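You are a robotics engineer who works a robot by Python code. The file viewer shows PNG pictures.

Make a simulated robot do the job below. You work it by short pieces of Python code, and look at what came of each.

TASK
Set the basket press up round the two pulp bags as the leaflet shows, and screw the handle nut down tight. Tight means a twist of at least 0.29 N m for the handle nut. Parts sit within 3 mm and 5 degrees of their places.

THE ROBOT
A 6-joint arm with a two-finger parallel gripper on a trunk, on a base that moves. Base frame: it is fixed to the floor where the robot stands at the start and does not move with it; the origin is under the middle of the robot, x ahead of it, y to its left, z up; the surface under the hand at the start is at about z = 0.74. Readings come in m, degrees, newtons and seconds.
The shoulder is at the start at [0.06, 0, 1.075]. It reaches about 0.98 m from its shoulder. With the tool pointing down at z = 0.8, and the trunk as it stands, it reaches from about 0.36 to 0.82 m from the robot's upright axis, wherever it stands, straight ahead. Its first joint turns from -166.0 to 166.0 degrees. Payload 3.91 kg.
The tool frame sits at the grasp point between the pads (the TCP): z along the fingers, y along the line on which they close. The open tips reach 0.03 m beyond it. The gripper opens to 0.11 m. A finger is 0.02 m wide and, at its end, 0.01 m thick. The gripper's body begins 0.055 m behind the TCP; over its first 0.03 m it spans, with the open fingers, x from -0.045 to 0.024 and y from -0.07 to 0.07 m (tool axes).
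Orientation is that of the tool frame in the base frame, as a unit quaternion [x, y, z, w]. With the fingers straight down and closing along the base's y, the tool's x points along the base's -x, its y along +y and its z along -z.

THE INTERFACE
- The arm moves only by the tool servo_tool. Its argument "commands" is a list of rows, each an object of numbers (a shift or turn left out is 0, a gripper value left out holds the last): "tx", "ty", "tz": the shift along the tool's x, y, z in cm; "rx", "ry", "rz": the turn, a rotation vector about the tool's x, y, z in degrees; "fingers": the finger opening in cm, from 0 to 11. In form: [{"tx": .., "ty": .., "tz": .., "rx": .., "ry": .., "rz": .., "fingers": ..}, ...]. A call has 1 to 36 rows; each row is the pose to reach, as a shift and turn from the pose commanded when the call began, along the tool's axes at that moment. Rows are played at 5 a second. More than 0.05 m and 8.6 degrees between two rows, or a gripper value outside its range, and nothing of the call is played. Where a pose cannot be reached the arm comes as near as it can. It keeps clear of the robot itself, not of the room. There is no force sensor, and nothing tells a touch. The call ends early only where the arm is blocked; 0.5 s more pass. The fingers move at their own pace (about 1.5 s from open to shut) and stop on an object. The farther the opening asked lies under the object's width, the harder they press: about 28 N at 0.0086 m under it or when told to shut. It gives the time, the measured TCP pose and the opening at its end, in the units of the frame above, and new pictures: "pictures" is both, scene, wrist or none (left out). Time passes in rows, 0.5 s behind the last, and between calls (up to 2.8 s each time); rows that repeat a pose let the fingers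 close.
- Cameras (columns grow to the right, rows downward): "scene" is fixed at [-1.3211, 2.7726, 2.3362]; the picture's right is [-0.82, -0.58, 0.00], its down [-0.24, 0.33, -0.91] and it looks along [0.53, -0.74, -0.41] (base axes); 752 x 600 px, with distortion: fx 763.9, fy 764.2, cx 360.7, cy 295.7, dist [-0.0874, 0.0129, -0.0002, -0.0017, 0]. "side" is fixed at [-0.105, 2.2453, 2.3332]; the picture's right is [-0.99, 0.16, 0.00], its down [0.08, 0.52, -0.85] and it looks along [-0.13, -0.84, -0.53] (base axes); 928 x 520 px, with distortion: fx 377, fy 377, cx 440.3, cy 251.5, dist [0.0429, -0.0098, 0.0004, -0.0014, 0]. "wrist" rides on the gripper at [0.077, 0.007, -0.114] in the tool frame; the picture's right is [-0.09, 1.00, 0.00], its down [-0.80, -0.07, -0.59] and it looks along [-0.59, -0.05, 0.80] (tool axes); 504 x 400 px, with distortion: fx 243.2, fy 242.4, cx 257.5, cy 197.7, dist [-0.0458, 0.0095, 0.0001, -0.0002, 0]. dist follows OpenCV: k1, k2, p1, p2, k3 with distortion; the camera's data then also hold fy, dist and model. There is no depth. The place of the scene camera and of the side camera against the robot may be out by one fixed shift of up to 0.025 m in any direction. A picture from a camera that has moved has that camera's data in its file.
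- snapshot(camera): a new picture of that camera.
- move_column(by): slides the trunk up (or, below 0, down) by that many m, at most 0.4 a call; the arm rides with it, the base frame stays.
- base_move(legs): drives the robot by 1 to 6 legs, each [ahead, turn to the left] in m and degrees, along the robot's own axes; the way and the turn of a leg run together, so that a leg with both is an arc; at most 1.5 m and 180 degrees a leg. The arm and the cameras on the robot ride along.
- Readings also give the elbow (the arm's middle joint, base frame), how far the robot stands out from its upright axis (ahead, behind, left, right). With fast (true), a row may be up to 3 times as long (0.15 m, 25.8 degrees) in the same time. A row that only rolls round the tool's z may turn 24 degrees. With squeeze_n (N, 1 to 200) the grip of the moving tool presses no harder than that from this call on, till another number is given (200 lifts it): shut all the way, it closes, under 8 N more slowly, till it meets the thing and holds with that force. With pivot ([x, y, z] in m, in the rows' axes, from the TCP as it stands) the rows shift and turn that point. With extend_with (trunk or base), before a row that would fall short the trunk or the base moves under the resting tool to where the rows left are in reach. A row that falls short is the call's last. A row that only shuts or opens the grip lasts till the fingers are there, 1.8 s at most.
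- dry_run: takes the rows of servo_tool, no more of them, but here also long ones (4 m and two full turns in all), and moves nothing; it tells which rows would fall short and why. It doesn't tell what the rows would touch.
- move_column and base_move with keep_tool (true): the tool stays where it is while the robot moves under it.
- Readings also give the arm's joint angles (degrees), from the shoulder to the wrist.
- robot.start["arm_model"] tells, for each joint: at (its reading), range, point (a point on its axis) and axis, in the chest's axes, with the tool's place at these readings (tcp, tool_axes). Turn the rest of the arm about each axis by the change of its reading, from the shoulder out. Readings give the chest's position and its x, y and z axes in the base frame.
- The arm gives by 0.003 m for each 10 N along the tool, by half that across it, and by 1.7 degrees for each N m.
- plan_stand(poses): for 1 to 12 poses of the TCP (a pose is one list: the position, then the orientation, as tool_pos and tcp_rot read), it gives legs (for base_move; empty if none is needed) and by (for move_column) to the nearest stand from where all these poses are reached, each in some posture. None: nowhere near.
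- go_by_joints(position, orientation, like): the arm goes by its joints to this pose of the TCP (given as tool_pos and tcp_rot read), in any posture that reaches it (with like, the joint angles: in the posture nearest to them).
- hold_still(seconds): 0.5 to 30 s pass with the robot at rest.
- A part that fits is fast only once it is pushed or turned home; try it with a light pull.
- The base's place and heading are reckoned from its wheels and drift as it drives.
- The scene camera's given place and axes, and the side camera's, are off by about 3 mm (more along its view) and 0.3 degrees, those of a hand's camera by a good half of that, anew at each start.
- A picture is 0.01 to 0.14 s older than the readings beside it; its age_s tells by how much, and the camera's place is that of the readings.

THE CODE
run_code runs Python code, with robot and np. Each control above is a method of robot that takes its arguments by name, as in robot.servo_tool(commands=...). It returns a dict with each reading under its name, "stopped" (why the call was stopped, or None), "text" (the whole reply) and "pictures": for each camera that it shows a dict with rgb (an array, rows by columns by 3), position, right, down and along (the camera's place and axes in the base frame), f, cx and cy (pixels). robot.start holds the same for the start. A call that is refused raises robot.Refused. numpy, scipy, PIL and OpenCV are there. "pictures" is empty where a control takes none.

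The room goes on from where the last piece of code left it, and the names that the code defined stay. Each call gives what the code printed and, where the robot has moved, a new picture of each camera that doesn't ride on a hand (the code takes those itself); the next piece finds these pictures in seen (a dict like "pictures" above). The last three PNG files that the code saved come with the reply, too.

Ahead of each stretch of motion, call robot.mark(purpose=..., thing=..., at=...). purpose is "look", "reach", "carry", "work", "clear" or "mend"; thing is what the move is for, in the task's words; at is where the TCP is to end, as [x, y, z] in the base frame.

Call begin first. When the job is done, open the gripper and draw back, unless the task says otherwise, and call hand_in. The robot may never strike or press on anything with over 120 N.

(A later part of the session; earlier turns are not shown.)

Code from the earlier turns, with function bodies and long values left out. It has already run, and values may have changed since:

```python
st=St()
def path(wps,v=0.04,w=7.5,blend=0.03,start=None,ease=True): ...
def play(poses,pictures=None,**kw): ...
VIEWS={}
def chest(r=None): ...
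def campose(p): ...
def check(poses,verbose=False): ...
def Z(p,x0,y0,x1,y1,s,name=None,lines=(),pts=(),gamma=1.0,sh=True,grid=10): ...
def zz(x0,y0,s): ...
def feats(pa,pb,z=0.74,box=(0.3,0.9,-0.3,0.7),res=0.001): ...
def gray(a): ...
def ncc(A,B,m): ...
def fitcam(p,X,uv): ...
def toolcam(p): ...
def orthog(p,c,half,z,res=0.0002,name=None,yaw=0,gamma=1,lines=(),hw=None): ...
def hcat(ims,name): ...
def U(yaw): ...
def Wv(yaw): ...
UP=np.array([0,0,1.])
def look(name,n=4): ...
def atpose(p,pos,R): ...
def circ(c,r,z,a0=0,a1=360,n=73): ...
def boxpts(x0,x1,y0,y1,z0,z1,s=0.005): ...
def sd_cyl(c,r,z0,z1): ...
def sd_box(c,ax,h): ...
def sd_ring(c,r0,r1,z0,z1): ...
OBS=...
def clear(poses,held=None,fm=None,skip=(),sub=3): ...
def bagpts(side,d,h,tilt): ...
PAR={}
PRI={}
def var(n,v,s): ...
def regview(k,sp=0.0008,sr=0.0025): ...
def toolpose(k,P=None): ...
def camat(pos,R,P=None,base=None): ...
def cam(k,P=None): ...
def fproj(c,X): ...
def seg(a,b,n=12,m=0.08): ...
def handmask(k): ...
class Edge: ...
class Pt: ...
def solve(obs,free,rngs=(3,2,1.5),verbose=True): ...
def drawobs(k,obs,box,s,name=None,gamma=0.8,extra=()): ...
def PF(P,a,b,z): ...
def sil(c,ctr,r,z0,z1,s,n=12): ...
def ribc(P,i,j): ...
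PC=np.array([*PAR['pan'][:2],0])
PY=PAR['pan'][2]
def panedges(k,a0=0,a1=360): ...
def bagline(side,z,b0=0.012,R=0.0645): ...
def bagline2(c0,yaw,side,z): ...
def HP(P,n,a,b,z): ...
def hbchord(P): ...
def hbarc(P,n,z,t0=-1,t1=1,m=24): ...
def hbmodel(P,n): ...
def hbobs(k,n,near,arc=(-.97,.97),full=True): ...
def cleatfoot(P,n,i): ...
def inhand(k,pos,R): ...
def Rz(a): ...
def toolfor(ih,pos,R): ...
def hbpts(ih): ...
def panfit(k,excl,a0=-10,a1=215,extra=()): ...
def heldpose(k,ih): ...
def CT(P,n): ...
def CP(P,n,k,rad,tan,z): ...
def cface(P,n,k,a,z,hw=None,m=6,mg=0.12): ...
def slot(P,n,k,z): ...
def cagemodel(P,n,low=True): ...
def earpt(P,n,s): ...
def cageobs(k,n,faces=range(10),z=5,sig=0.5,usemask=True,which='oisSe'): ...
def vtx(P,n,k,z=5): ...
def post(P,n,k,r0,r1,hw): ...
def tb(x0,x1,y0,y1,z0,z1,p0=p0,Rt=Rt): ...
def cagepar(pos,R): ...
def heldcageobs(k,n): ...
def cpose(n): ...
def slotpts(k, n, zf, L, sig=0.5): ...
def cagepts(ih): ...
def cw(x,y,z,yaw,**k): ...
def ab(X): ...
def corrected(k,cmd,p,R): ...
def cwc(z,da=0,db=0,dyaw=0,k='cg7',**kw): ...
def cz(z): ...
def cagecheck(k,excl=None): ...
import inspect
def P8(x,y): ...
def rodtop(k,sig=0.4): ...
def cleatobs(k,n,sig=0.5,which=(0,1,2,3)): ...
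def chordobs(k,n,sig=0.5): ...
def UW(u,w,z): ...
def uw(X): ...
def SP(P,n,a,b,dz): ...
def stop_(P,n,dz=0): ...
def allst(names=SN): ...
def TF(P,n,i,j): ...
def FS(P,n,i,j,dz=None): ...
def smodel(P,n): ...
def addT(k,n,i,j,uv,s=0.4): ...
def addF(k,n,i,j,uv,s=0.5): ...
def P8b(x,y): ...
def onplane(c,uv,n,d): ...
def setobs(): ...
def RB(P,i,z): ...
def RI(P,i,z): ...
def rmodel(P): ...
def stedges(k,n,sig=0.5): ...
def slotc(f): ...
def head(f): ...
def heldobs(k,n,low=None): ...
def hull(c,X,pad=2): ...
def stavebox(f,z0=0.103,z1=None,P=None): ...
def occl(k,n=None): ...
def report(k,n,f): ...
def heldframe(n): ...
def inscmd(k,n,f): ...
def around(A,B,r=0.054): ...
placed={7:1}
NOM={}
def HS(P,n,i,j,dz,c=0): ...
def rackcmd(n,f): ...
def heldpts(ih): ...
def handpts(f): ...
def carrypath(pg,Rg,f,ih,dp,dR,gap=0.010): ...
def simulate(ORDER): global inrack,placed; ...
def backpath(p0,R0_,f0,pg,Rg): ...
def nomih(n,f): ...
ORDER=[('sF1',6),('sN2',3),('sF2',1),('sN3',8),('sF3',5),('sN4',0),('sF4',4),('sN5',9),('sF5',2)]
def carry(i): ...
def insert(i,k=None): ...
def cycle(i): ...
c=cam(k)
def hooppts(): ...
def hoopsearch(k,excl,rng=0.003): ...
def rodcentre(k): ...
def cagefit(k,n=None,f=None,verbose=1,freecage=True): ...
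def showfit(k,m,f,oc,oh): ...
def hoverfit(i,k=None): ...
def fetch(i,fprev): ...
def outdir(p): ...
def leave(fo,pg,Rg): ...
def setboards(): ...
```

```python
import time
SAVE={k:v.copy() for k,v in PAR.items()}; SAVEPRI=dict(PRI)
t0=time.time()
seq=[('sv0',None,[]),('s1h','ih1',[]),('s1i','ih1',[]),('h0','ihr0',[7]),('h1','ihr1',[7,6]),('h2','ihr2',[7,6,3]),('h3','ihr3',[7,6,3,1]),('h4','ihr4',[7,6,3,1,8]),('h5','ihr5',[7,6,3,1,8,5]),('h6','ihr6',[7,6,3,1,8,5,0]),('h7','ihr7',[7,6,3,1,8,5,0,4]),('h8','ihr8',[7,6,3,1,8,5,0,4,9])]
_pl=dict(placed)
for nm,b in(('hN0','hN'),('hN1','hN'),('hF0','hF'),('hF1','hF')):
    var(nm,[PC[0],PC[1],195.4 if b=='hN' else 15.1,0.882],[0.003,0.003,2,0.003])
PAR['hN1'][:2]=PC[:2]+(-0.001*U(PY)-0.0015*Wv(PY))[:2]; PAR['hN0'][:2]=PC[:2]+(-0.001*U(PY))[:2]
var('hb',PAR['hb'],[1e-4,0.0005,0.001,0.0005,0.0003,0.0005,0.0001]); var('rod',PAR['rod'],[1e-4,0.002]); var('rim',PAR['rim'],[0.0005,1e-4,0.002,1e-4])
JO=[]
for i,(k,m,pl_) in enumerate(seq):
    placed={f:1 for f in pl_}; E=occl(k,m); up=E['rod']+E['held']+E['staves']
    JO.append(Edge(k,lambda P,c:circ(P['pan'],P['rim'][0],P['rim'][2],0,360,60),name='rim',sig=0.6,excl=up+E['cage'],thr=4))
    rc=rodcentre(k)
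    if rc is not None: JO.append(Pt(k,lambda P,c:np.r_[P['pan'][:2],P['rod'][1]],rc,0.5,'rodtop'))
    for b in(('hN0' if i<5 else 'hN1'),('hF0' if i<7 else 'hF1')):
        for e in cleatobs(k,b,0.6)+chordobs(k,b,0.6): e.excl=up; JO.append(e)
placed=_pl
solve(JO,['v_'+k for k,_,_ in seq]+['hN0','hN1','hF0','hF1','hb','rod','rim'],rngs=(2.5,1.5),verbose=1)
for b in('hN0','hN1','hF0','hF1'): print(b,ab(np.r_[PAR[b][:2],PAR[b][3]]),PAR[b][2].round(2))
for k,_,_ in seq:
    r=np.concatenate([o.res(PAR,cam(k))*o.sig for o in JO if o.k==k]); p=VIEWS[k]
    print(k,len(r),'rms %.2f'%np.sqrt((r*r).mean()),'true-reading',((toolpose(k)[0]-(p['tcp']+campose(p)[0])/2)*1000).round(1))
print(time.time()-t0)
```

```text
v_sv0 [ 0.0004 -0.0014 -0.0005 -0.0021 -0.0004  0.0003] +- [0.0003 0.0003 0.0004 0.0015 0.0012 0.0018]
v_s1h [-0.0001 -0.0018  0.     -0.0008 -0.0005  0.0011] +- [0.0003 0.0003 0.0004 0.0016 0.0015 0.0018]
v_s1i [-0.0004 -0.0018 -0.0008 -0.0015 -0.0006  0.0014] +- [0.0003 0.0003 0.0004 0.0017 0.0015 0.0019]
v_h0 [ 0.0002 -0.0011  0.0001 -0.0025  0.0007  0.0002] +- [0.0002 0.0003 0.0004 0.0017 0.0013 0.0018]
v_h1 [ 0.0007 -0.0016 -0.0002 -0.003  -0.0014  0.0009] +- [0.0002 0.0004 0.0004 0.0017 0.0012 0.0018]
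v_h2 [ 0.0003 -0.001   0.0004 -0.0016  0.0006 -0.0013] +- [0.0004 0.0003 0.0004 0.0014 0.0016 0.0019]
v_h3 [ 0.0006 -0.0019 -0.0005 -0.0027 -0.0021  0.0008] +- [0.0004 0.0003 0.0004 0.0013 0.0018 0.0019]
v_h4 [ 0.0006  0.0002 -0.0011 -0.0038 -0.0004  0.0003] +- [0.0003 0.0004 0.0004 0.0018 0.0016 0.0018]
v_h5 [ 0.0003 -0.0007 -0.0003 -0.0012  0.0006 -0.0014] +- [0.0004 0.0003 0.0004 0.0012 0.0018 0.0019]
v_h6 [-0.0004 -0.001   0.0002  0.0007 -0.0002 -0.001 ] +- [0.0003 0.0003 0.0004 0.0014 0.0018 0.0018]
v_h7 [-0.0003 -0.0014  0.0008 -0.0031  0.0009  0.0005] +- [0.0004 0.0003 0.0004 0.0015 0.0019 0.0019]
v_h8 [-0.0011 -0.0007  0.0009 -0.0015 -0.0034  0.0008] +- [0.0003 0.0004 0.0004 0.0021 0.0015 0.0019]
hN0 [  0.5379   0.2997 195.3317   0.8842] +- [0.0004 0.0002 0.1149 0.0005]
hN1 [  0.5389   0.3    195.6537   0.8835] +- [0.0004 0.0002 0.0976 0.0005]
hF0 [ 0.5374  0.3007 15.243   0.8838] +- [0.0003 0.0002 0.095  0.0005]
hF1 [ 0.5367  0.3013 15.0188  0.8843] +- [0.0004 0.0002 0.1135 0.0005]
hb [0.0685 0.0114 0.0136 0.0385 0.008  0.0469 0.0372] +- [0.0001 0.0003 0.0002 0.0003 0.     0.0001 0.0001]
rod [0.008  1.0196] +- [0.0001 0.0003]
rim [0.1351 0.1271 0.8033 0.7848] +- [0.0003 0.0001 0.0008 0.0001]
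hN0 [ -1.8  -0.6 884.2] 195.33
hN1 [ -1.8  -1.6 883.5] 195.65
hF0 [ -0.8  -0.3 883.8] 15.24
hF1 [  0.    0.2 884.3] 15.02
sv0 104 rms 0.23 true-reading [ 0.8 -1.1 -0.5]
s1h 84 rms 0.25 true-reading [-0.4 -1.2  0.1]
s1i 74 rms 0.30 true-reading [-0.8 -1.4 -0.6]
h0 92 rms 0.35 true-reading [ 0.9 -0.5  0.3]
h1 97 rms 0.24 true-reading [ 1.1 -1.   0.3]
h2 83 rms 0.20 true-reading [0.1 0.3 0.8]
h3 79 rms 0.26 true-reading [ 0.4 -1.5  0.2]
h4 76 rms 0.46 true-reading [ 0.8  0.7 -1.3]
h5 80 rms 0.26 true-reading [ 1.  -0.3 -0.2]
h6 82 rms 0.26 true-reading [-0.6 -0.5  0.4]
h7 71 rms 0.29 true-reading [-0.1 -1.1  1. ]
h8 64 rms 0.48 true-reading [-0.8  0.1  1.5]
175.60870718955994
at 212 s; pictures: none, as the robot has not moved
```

```python
var('hN',PAR['hN1'],[0.001,0.001,1,0.0003]); var('hF',PAR['hF1'],[0.001,0.001,1,0.0003])
RODZ=PAR['rod'][1]
for fn in (rodcentre,occl):
    exec(inspect.getsource(fn).replace('1.0184','RODZ'))
PAR['cF'][3]=0.785; HOOP=0.785+0.1032
k='h8'; regview(k); oc=cagefit(k,'ihr8',2); oh=heldobs(k,'ihr8'); showfit(k,'ihr8',2,oc,oh)
setboards(); OBS['boards']=sd_cyl(PC,0.0685,0.884,0.8976) if 'sd_cyl' in globals() else OBS['boards']
```

```text
hoop search [ 0.79 -0.06  0.35] 0.453 [289, 312]
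cage [ -0.5  -0.3 784. ] 104.67 hN [ -2.3  -2.7 883.5] 195.3 hF [  0.3   0.1 884.3] 15.0
true-cmd [-0.6 -1.9 -0.7] [-0.04 -0.09  0.07]
top  radial -1.1 tang -2.9 z 1032.7
foot radial -1.0 tang -3.9 z 896.7
twist -0.31
at 212 s; pictures: b.png
```

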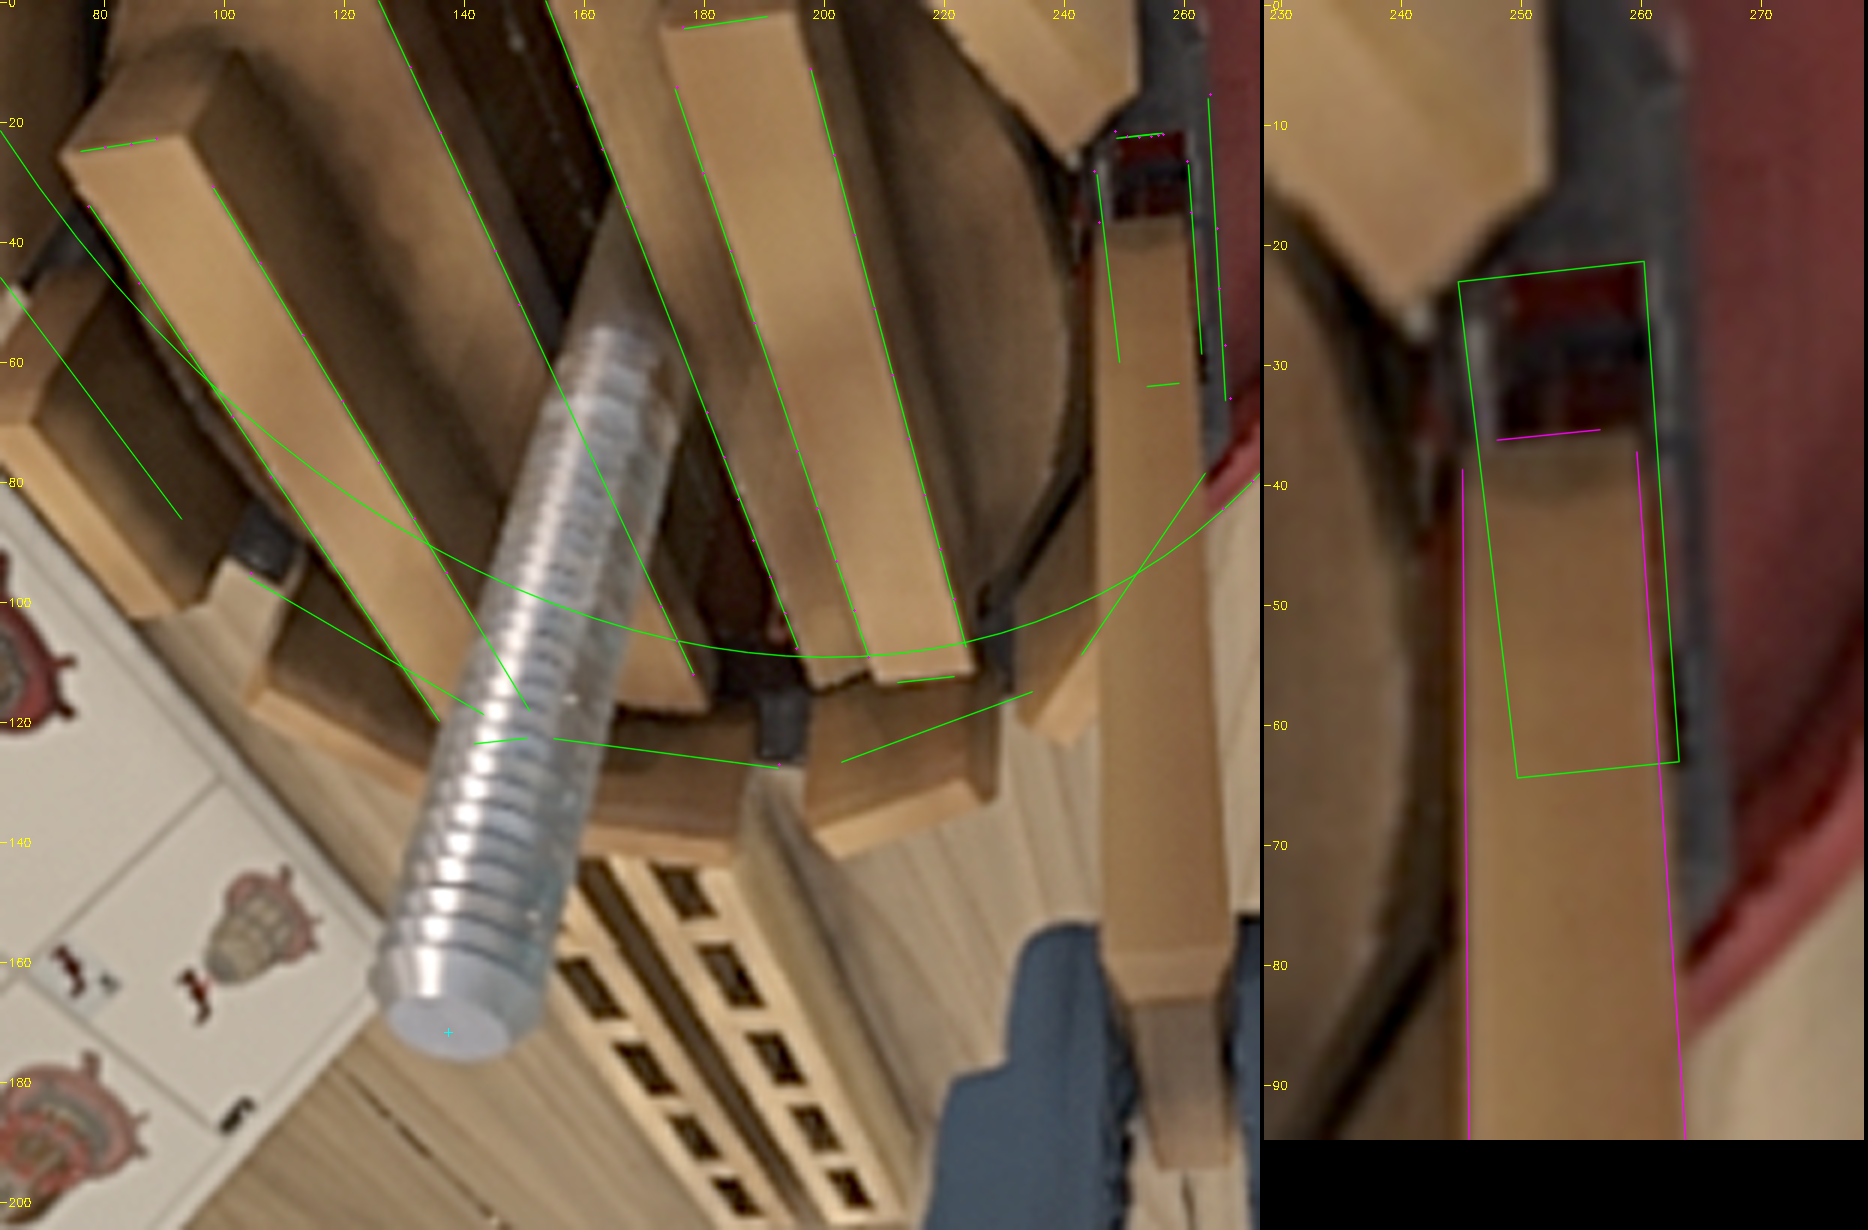

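```python
exec(inspect.getsource(insert).replace("0.7832","0.7838")) if False else None
def insert(i,k=None):
    n,f=ORDER[i]; m='ihr%d'%i; k=k or 'h%d'%i; g=inscmd(k,m,f)
    zs=[HOOP+0.006,HOOP+0.002,HOOP-0.005,0.867,0.846,0.826,0.817,0.810,0.798,0.788,0.7838]
    r=play([(*g(z),0) for z in zs])
    k2='d%d'%i; p=look(k2); p['open']=r['opening']; p.pop('cmd'); regview(k2)
    m2=m+'d'; NOM[m2]=NOM[m]; var(m2,PAR[m],[0.0002,0.0006,0.004,0.05,0.4,0.3])
    o=heldobs(k2,m2,low=0.028)[2:]; solve(o,[m2],rngs=(5,2),verbose=0)
    pt,Rt=toolpose(k2); top=pt+Rt.apply(HS(PAR,m2,0,0,0)); slip=PAR[m2][2]-PAR[m][2]
    print('slot',f,'top z %.1f slip %.1f'%(top[2]*1000,slip*1000),[len(e.idx) for e in o])
    ok=0.917<top[2]<0.9232 and abs(slip)<0.002
    if ok: placed[f]=top[2]
    return ok
print(insert(8))
Z(cam('d8'),0,0,400,240,4.5,'c.png',gamma=0.7,lines=[slot(PAR,'cF',2,PAR['cg'][5])]+list(hbmodel(PAR,'hN'))+list(hbmodel(PAR,'hF')))
```

```text
t 214.5 pos [0.4616, 0.2757, 0.9272] err mm [-0.7 -2.7  0.6] deg [-0.08 -0.06 -0.1 ] open 0.0109 j [-35.7, 18.5, 0.0, 139.5, 61.0, 25.4, -125.4] stopped None
d8 cam-cmd mm [ 0.4 -1.9  0.5] deg [-0.11  0.02 -0.17]
slot 2 top z 921.2 slip -0.1 [5, 5]
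True
at 214 s; pictures: scene, side, c.png
```

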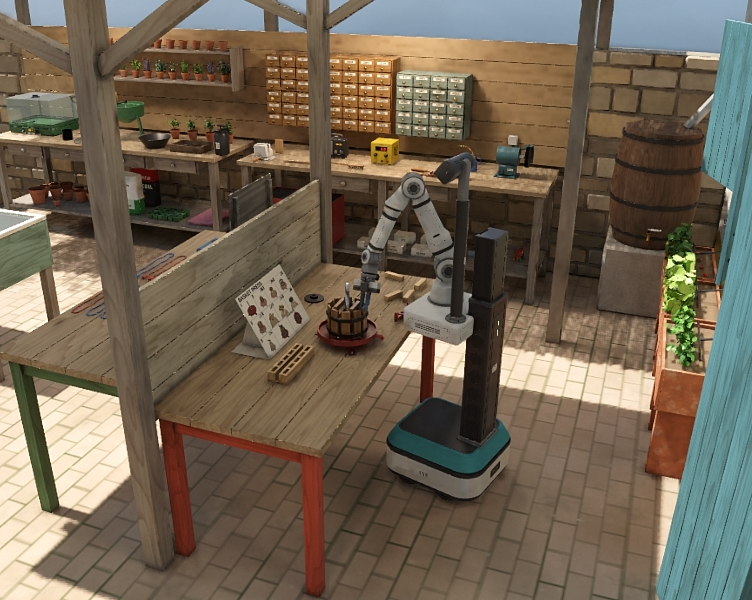

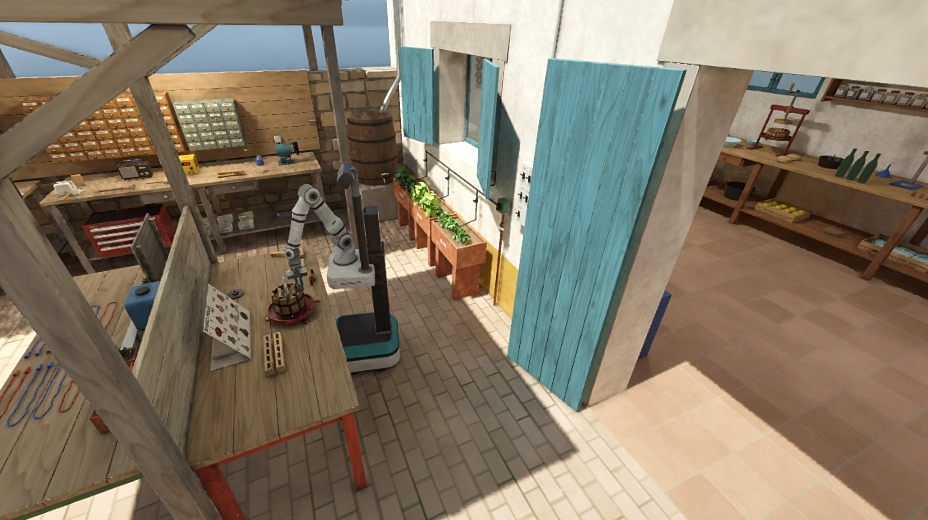

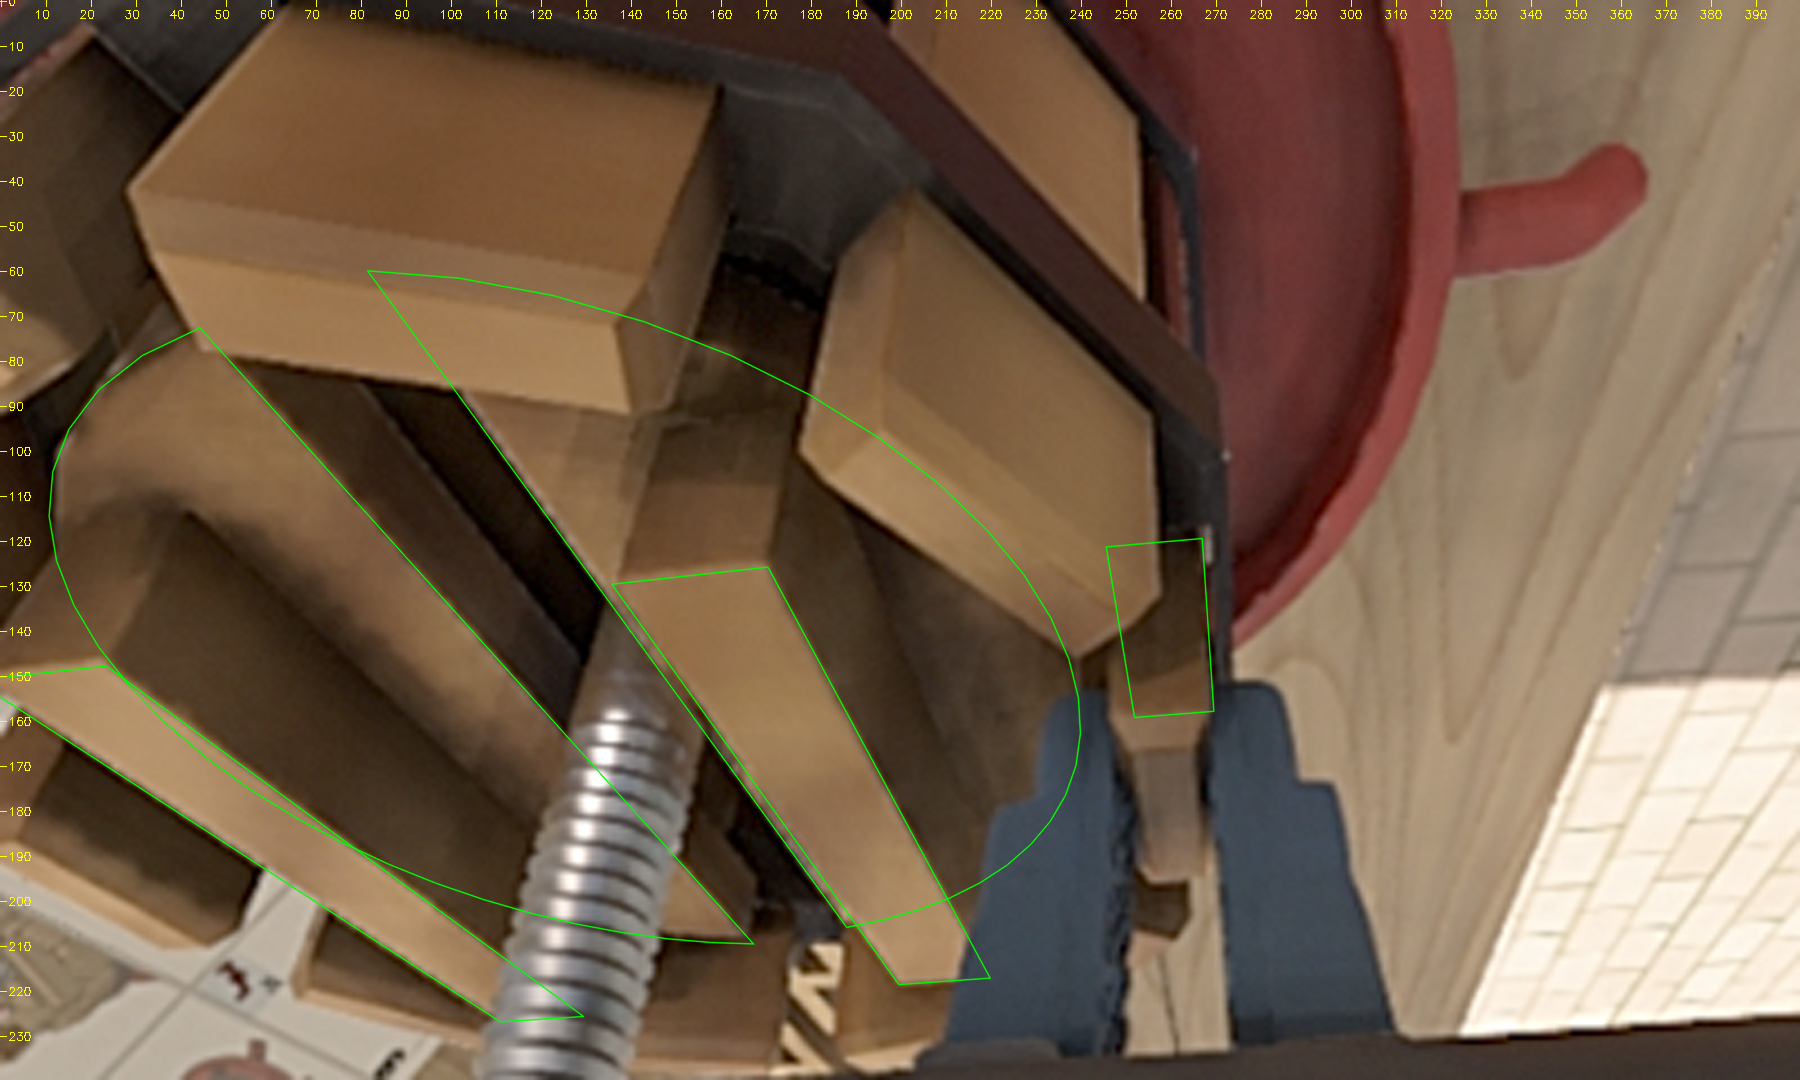

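```python
setobs(); OBS['rod']=sd_cyl(PC,0.0092,0.79,RODZ); OBS['cage']=sd_ring(PC,0.0703,0.0936,0.785,0.888)
def AB(a,b,z): return PF(PAR,a,b,z)
ERRb=np.array([-0.0003,-0.0025,0.0])
Rc=st.R
pgb=AB(-0.0235,0.0385-0.0012,0.930)-ERRb
p1=st.p+0.001*UP-0.0018*outdir(st.p)
pl=path([dict(p=p1+0.014*UP,v=0.016),dict(p=p1+0.033*UP-0.006*U(PY),v=0.022),dict(p=AB(-0.028,0.068,0.966)-ERRb,v=0.025),dict(p=AB(-0.029,0.041,0.962)-ERRb,v=0.025),dict(p=pgb+0.02*UP-0.003*U(PY),v=0.02),dict(p=pgb,v=0.014)],start=(p1,st.R,1.7))
pl=[(p,R,1.7 if j<3 else 2.8) for j,(p,R,f) in enumerate(pl)]
check(pl); st.f=1.7; clear([(p+ERRb,R,f) for p,R,f in pl]); st.f=0
for p,R,f in pl: print(ab(p+ERRb),f)
```

```text
rows 7 margin 7.6 max joint step 5.5 end [ -31.   21.    0.  134.   53.   29. -122.]
clear: fing/stv2 1.0@0, fing/cleatN 4.0@6, fing/boards 5.8@0, fing/stv3 5.8@6, fing/rod 6.0@6, body/rod 8.9@6, fing/stv1 14.2@0, fing/cage 15.4@0, fing/bagB 21.4@0, fing/stv4 32.8@6, fing/bagA 34.6@6
[ -6.7  80.4 935.3] 1.7
[-10.4  80.4 953.6] 1.7
[-24.4  70.9 964.7] 1.7
[-28.7  48.9 963.2] 2.8
[-26.5  37.3 950. ] 2.8
[-24.5  37.3 936.7] 2.8
[-23.5  37.3 930. ] 2.8
at 214 s; pictures: none, as the robot has not moved
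```

```python
robot.mark(purpose='clear',thing='stave',at=[float(x) for x in pl[1][0]])
play([(st.p,st.R,1.7)]+pl[:2])
robot.mark(purpose='mend',thing='half board',at=[float(x) for x in pgb+ERRb])
play(pl[2:])
k='mb0'; p=look(k); p['open']=st.last['opening']; p['cmd']=(st.p+ERRb,st.R); regview(k)
def stavetop(f,P=None,c=0.002):
    P=P or PAR; return np.array([CP(P,'cF',f,0.07925+i*(0.006-c),j*(0.0177-c),0.1362) for i,j in((1,1),(1,-1),(-1,-1),(-1,1),(1,1))])
c=cam(k)
Z(c,40,0,400,240,5,'c.png',gamma=0.7,lines=[stavetop(f) for f in range(10)]+list(hbmodel(PAR,'hN'))+list(hbmodel(PAR,'hF'))+[sil(c,PC,0.009,0.89,0.99,s) for s in(1,-1)])
Z(c,40,0,400,240,5,'b.png',gamma=0.7)
```

```text
t 215.8 pos [0.4634, 0.272, 0.9516] err mm [ 1.3 -1.5 -2. ] deg [-0.08 -0.06 -0.1 ] open 0.0167 j [-34.8, 14.1, 0.0, 139.4, 53.1, 28.1, -117.5] stopped None
t 217.2 pos [0.5071, 0.2707, 0.9286] err mm [ 0.1 -1.  -1.4] deg [-0.08 -0.06 -0.1 ] open 0.0279 j [-30.9, 21.0, 0.0, 133.6, 53.2, 28.8, -121.6] stopped None
Traceback (most recent call last):
  File "code109", line 5, in <module>
    k='mb0'; p=look(k); p['open']=st.last['opening']; p['cmd']=(st.p+ERRb,st.R); regview(k)
               ~~~~^^^
  File "code19", line 5, in look
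    p=_look(name,n); p['cmd']=(st.p.copy(),st.R); a,b=campose(p)
                                                      ~~~~~~~^^^
  File "code11", line 23, in campose
    M=Rc(p).T@CAMR   # tool axes in base
      ~~^^^
TypeError: 'scipy.spatial.transform._rotation.Rotation' object is not callable
at 217 s; pictures: scene, side
```

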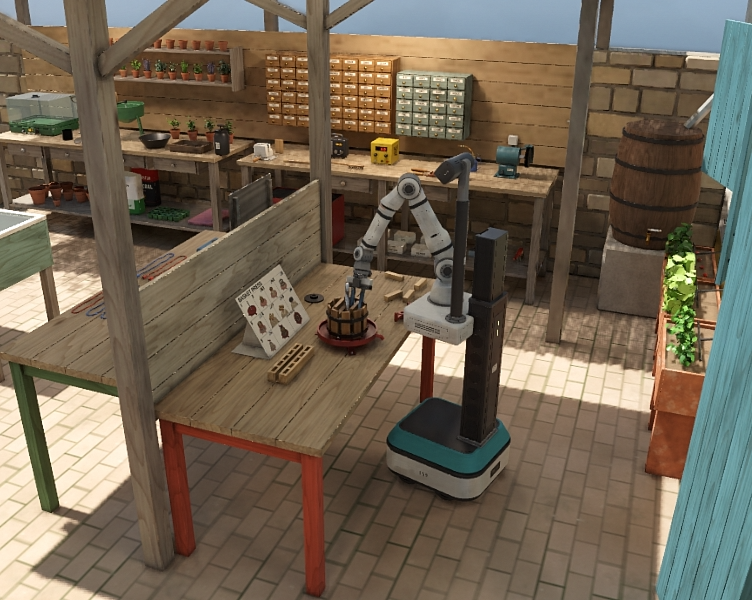

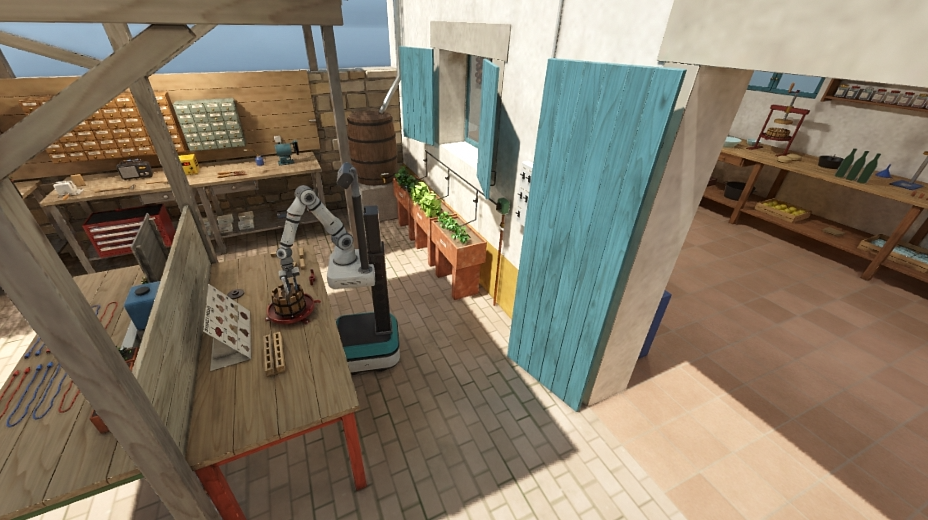

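```python
def Rc(p): return np.array([p['right'],p['down'],p['along']],float)
a_,b_=campose(VIEWS['d8']); print(a_-VIEWS['d8']['tcp'],(b_*VIEWS['d8']['R'].inv()).as_rotvec(degrees=True))
k='mb0'; p=look(k); p['open']=st.last['opening']; p['cmd']=(st.p+ERRb,st.R); regview(k)
def stavetop(f,P=None,c=0.002):
    P=P or PAR; return np.array([CP(P,'cF',f,0.07925+i*(0.006-c),j*(0.0177-c),0.1362) for i,j in((1,1),(1,-1),(-1,-1),(-1,1),(1,1))])
c=cam(k)
Z(c,40,0,400,240,5,'c.png',gamma=0.7,lines=[stavetop(f) for f in range(10)]+list(hbmodel(PAR,'hN'))+list(hbmodel(PAR,'hF'))+[sil(c,PC,0.009,0.89,0.99,s) for s in(1,-1)])
Z(c,40,0,400,240,5,'b.png',gamma=0.7)
```

```text
[ 0.0011  0.0009 -0.0001] [-0.034   0.0864 -0.074 ]
mb0 cam-cmd mm [ 2.1 -0.8 -0.8] deg [-0.19  0.01 -0.19]
at 217 s; pictures: c.png, b.png
```

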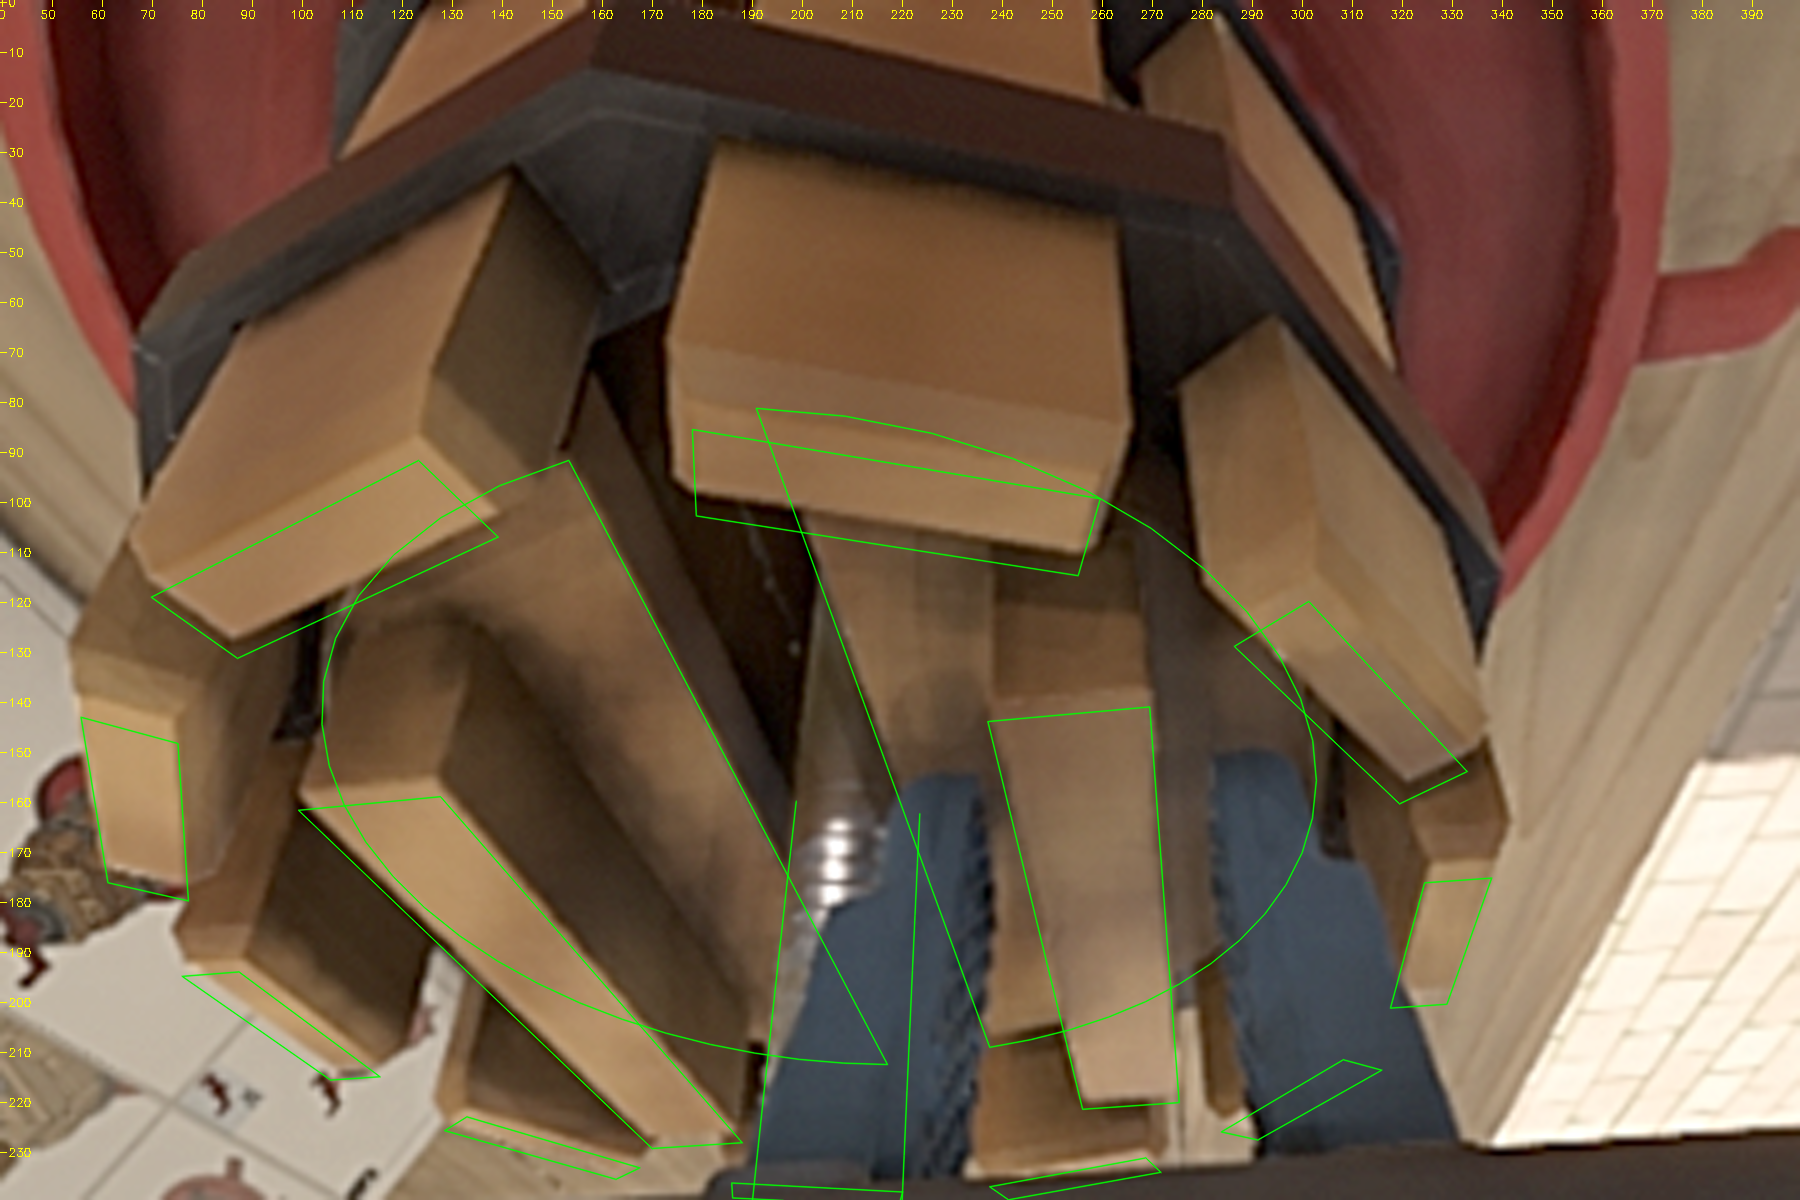

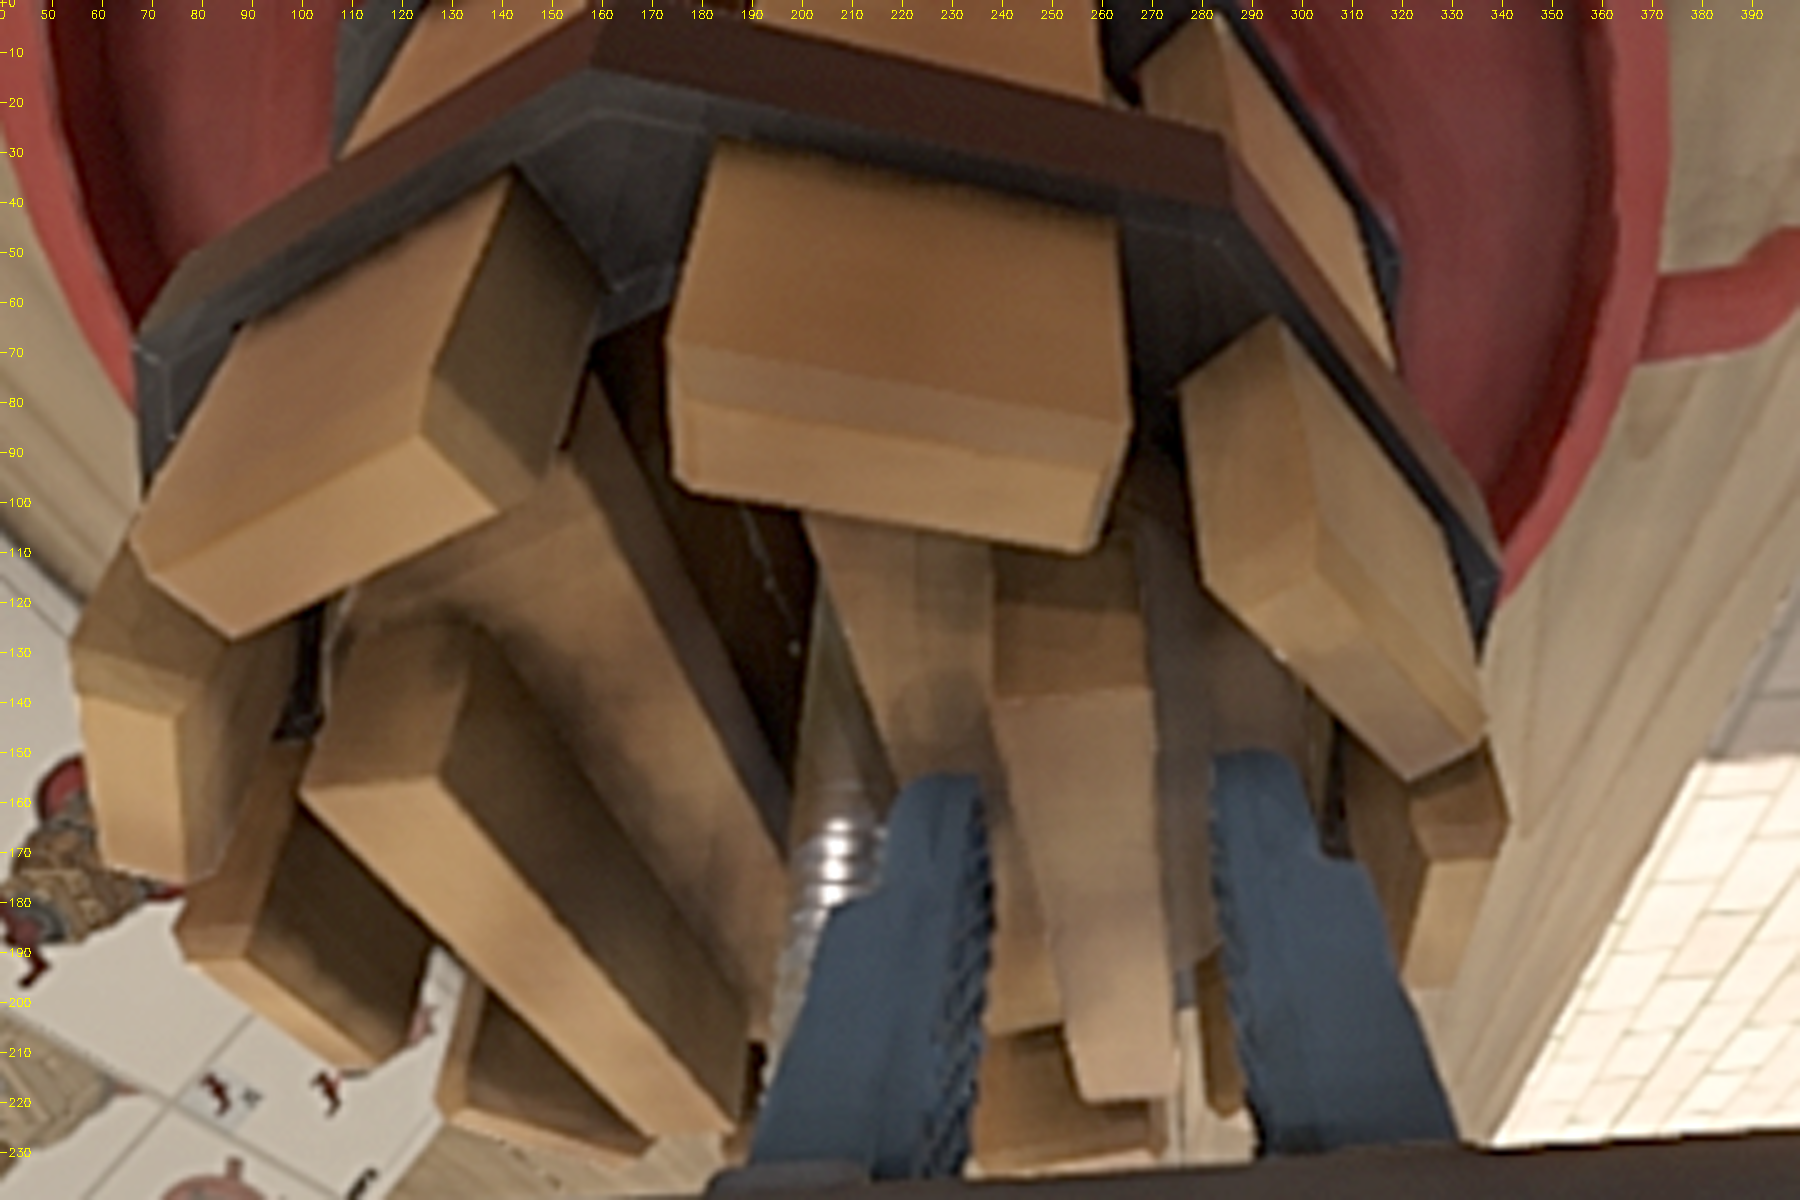

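```python
def P5(x,y,x0=40,y0=0,s=5): return (x0+(x+.5)/s-.5,y0+(y+.5)/s-.5)
var('stz',[0.1362],0.001)
def stavetop(f,P=None,c=0.002):
    P=P or PAR; return np.array([CP(P,'cF',f,0.07925+i*(0.006-c),j*(0.0177-c),P['stz'][0]) for i,j in((1,1),(1,-1),(-1,-1),(-1,1),(1,1))])
def nearest(k,fn,pts,sig,name,shift=(0,0)):
    c=cam(k); uv0=fproj(c,fn(PAR)[:4])+shift; o=[]
    for q in pts:
        j=int(np.argmin(np.linalg.norm(uv0-q,axis=1))); o.append(Pt(k,lambda P,c,j=j:fn(P)[j],q,sig,name+str(j)))
    return o
k='mb0'; o=[]
o+=nearest(k,lambda P:hbmodel(P,'hF')[1],[P5(*q) for q in((303,793),(441,777),(652,1140),(735,1135))],0.5,'hF',(0,-3))
o+=nearest(k,lambda P:hbmodel(P,'hN')[1],[P5(*q) for q in((993,703),(1151,686),(1081,1102),(1172,1097))],0.5,'hN',(0,-3))
for f,pts in{5:((420,433),(150,574),(234,638),(497,512)),4:((686,401),(1097,470),(1085,550),(692,492)),6:((80,693),(176,716),(186,880),(103,863)),3:((1310,573),(1236,617),(1404,780),(1468,748)),7:((243,958),(187,961),(335,1068),(378,1064)),2:((1430,862),(1493,860),(1453,985),(1403,988))}.items():
    o+=nearest(k,lambda P,f=f:stavetop(f,P),[P5(*q) for q in pts],1.3,'s%d_'%f,(0,-4))
def rimobs(k,sig=0.8):
    E=occl(k); return Edge(k,lambda P,c:circ(P['pan'],P['rim'][0],P['rim'][2],0,360,120),name='rim',sig=sig,excl=E['cage']+E['staves']+E['rod'],thr=4)
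o.append(rimobs(k)); o.append(Edge(k,lambda P,c:sil(c,PC,0.009,0.875,0.925,1,8),name='rodl',sig=1.0,thr=4,usemask=False))
var('hN',PAR['hN'],[0.002,0.002,1.5,0.0004]); var('hF',PAR['hF1'],[0.0003,0.0003,0.2,0.0004]); var('cF',PAR['cF'],[0.0007,0.0007,0.5,0.0003,0.02,0.02])
PRI['v_'+k]=(np.zeros(6),np.array([0.0012]*3+[0.0025]*3))
solve(o,['v_'+k,'hN','hF','cF','stz'],rngs=(4,2,1.5),verbose=1)
def rep(k):
    print('cage',ab(np.r_[PAR['cF'][:2],PAR['cF'][3]]),PAR['cF'][2].round(2),'hN',ab(np.r_[PAR['hN'][:2],PAR['hN'][3]]),PAR['hN'][2].round(1),'hF',ab(np.r_[PAR['hF'][:2],PAR['hF'][3]]),PAR['hF'][2].round(1))
    p,R=toolpose(k); print('tool',ab(p),'true-cmd',((p-st.p)*1000).round(1),(R*st.R.inv()).as_rotvec(degrees=True).round(2),'y axis heading',np.degrees(np.arctan2(*R.apply([0,1,0])[1::-1])).round(2),'y up',R.apply([0,1,0])[2].round(4))
rep(k)
drawobs(k,o,(40,0,400,240),5,'c.png',gamma=0.7)
```

```text
v_mb0 [ 0.0001  0.0015  0.0007 -0.0003  0.0018  0.001 ] +- [0.0003 0.0003 0.0002 0.0017 0.0014 0.0022]
hN [  0.5407   0.2991 194.7764   0.8836] +- [0.0003 0.0006 0.2802 0.0003]
hF [ 0.5365  0.3013 14.8957  0.8841] +- [0.0002 0.0003 0.1687 0.0003]
cF [  0.5373   0.3009 104.9433   0.7849  -0.0098   0.0009] +- [0.0003 0.0004 0.1837 0.0003 0.0199 0.0199]
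stz [0.1353] +- [0.0004]
cage [ -0.5  -0.3 784.9] 104.94 hN [ -3.1  -3.1 883.6] 194.8 hF [  0.1   0.4 884.1] 14.9
tool [-21.3  35.6 929.9] true-cmd [ 0.8  0.1 -0.1] [-0.11  0.08 -0.04] y axis heading -165.43 y up 0.0017
at 217 s; pictures: c.png
```

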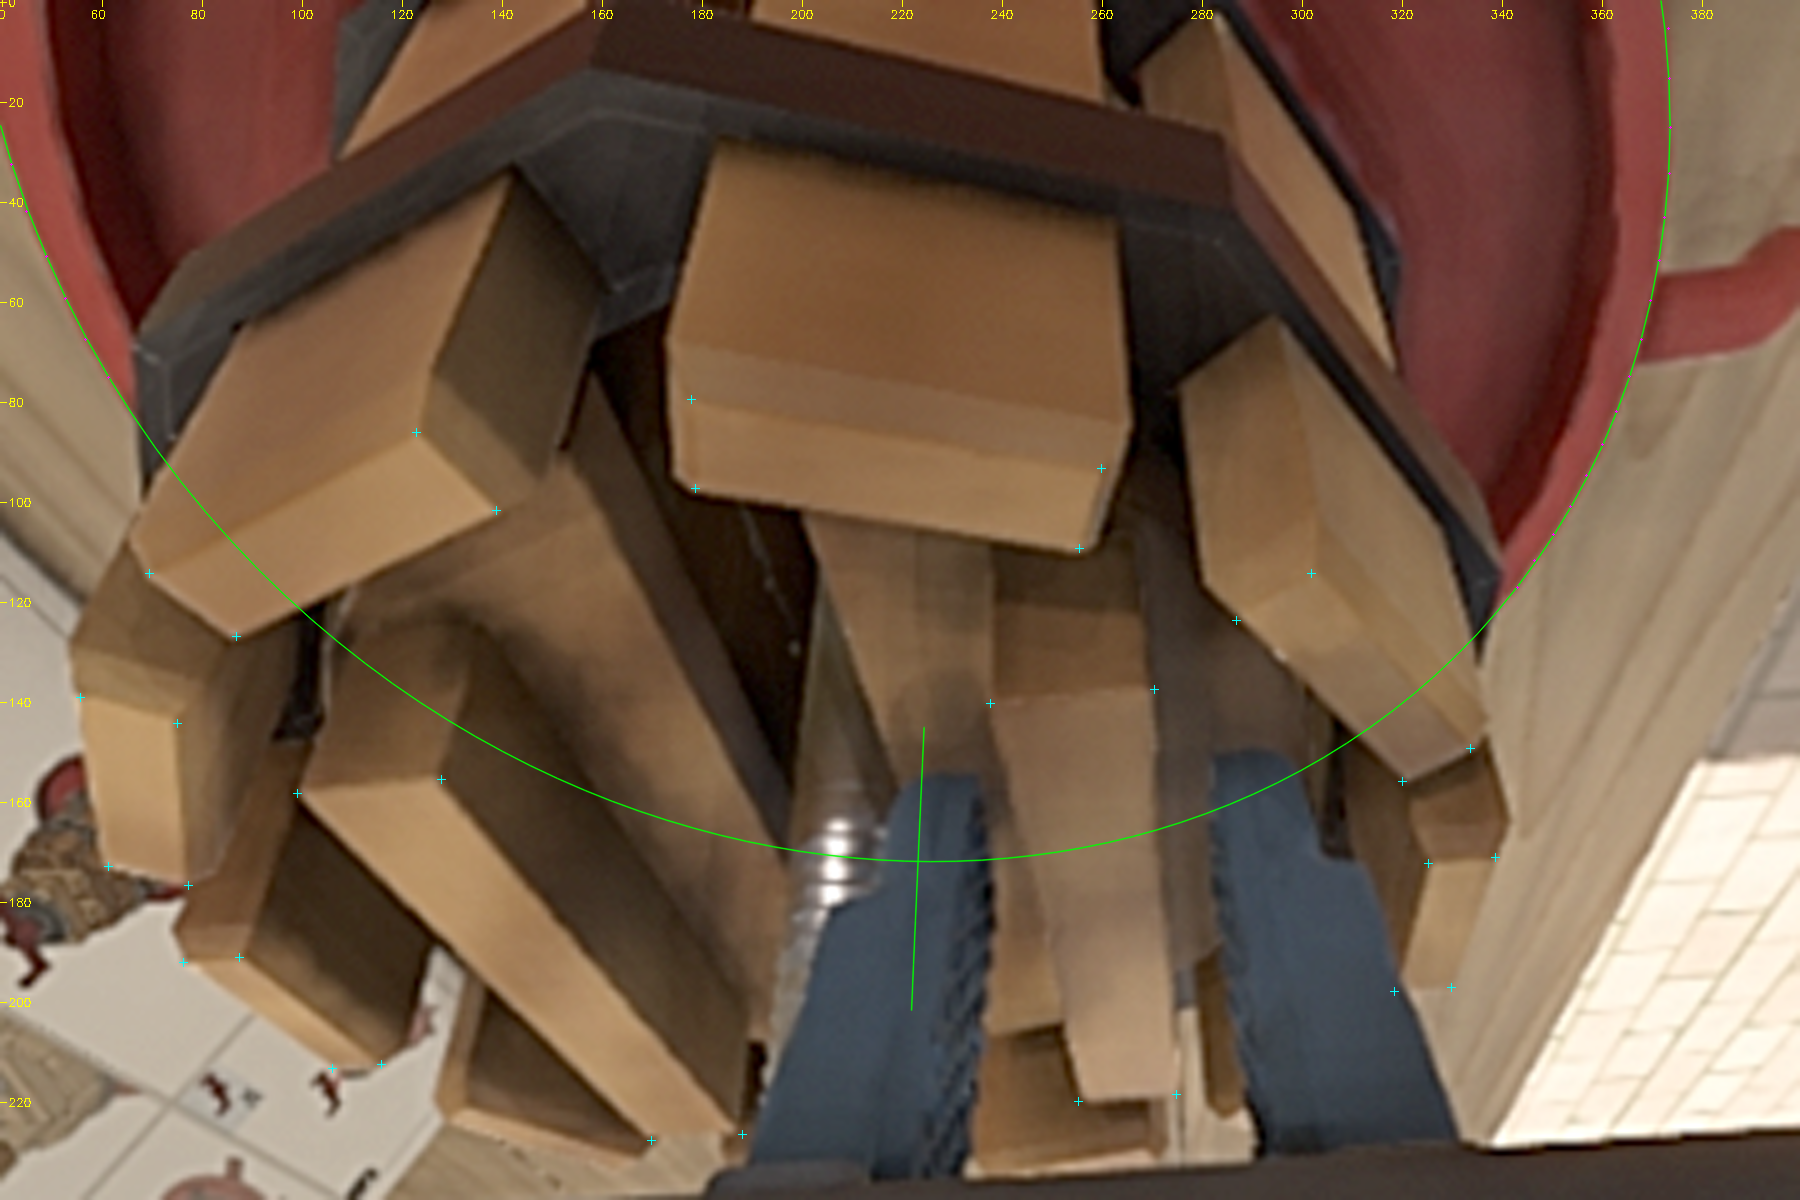

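```python
pc0=st.p.copy(); Rc0=st.R
d=0.0032*U(PY)+0.0029*Wv(PY)
play([(pc0,Rc0,0)])
print(st.last['opening']); assert 0.013<st.last['opening']<0.018
play([(pc0+0.004*UP,Rc0,0),(pc0+0.005*UP+d,Rc0,0),(pc0+0.002*UP+d,Rc0,0),(pc0-0.0003*UP+d,Rc0,0)])
k='mb1'; p=look(k); p['open']=st.last['opening']; p['cmd']=(st.p+[0.0008,0.0001,0],st.R); regview(k,0.0012)
Z(cam(k),40,0,400,240,5,'b.png',gamma=0.7)
```

```text
t 217.7 pos [0.5072, 0.2707, 0.9285] err mm [ 0.2 -1.  -1.5] deg [-0.08 -0.06 -0.1 ] open 0.0151 j [-30.9, 21.0, 0.0, 133.6, 53.2, 28.9, -121.6] stopped None
0.0151
t 218.8 pos [0.5032, 0.272, 0.9283] err mm [-0.2 -2.  -1.4] deg [-0.08 -0.06 -0.1 ] open 0.0151 j [-31.4, 20.7, 0.0, 134.2, 53.8, 28.4, -121.8] stopped None
mb1 cam-cmd mm [ 0.3 -1.6 -0.7] deg [-0.18 -0.02 -0.16]
at 219 s; pictures: scene, side, b.png
```

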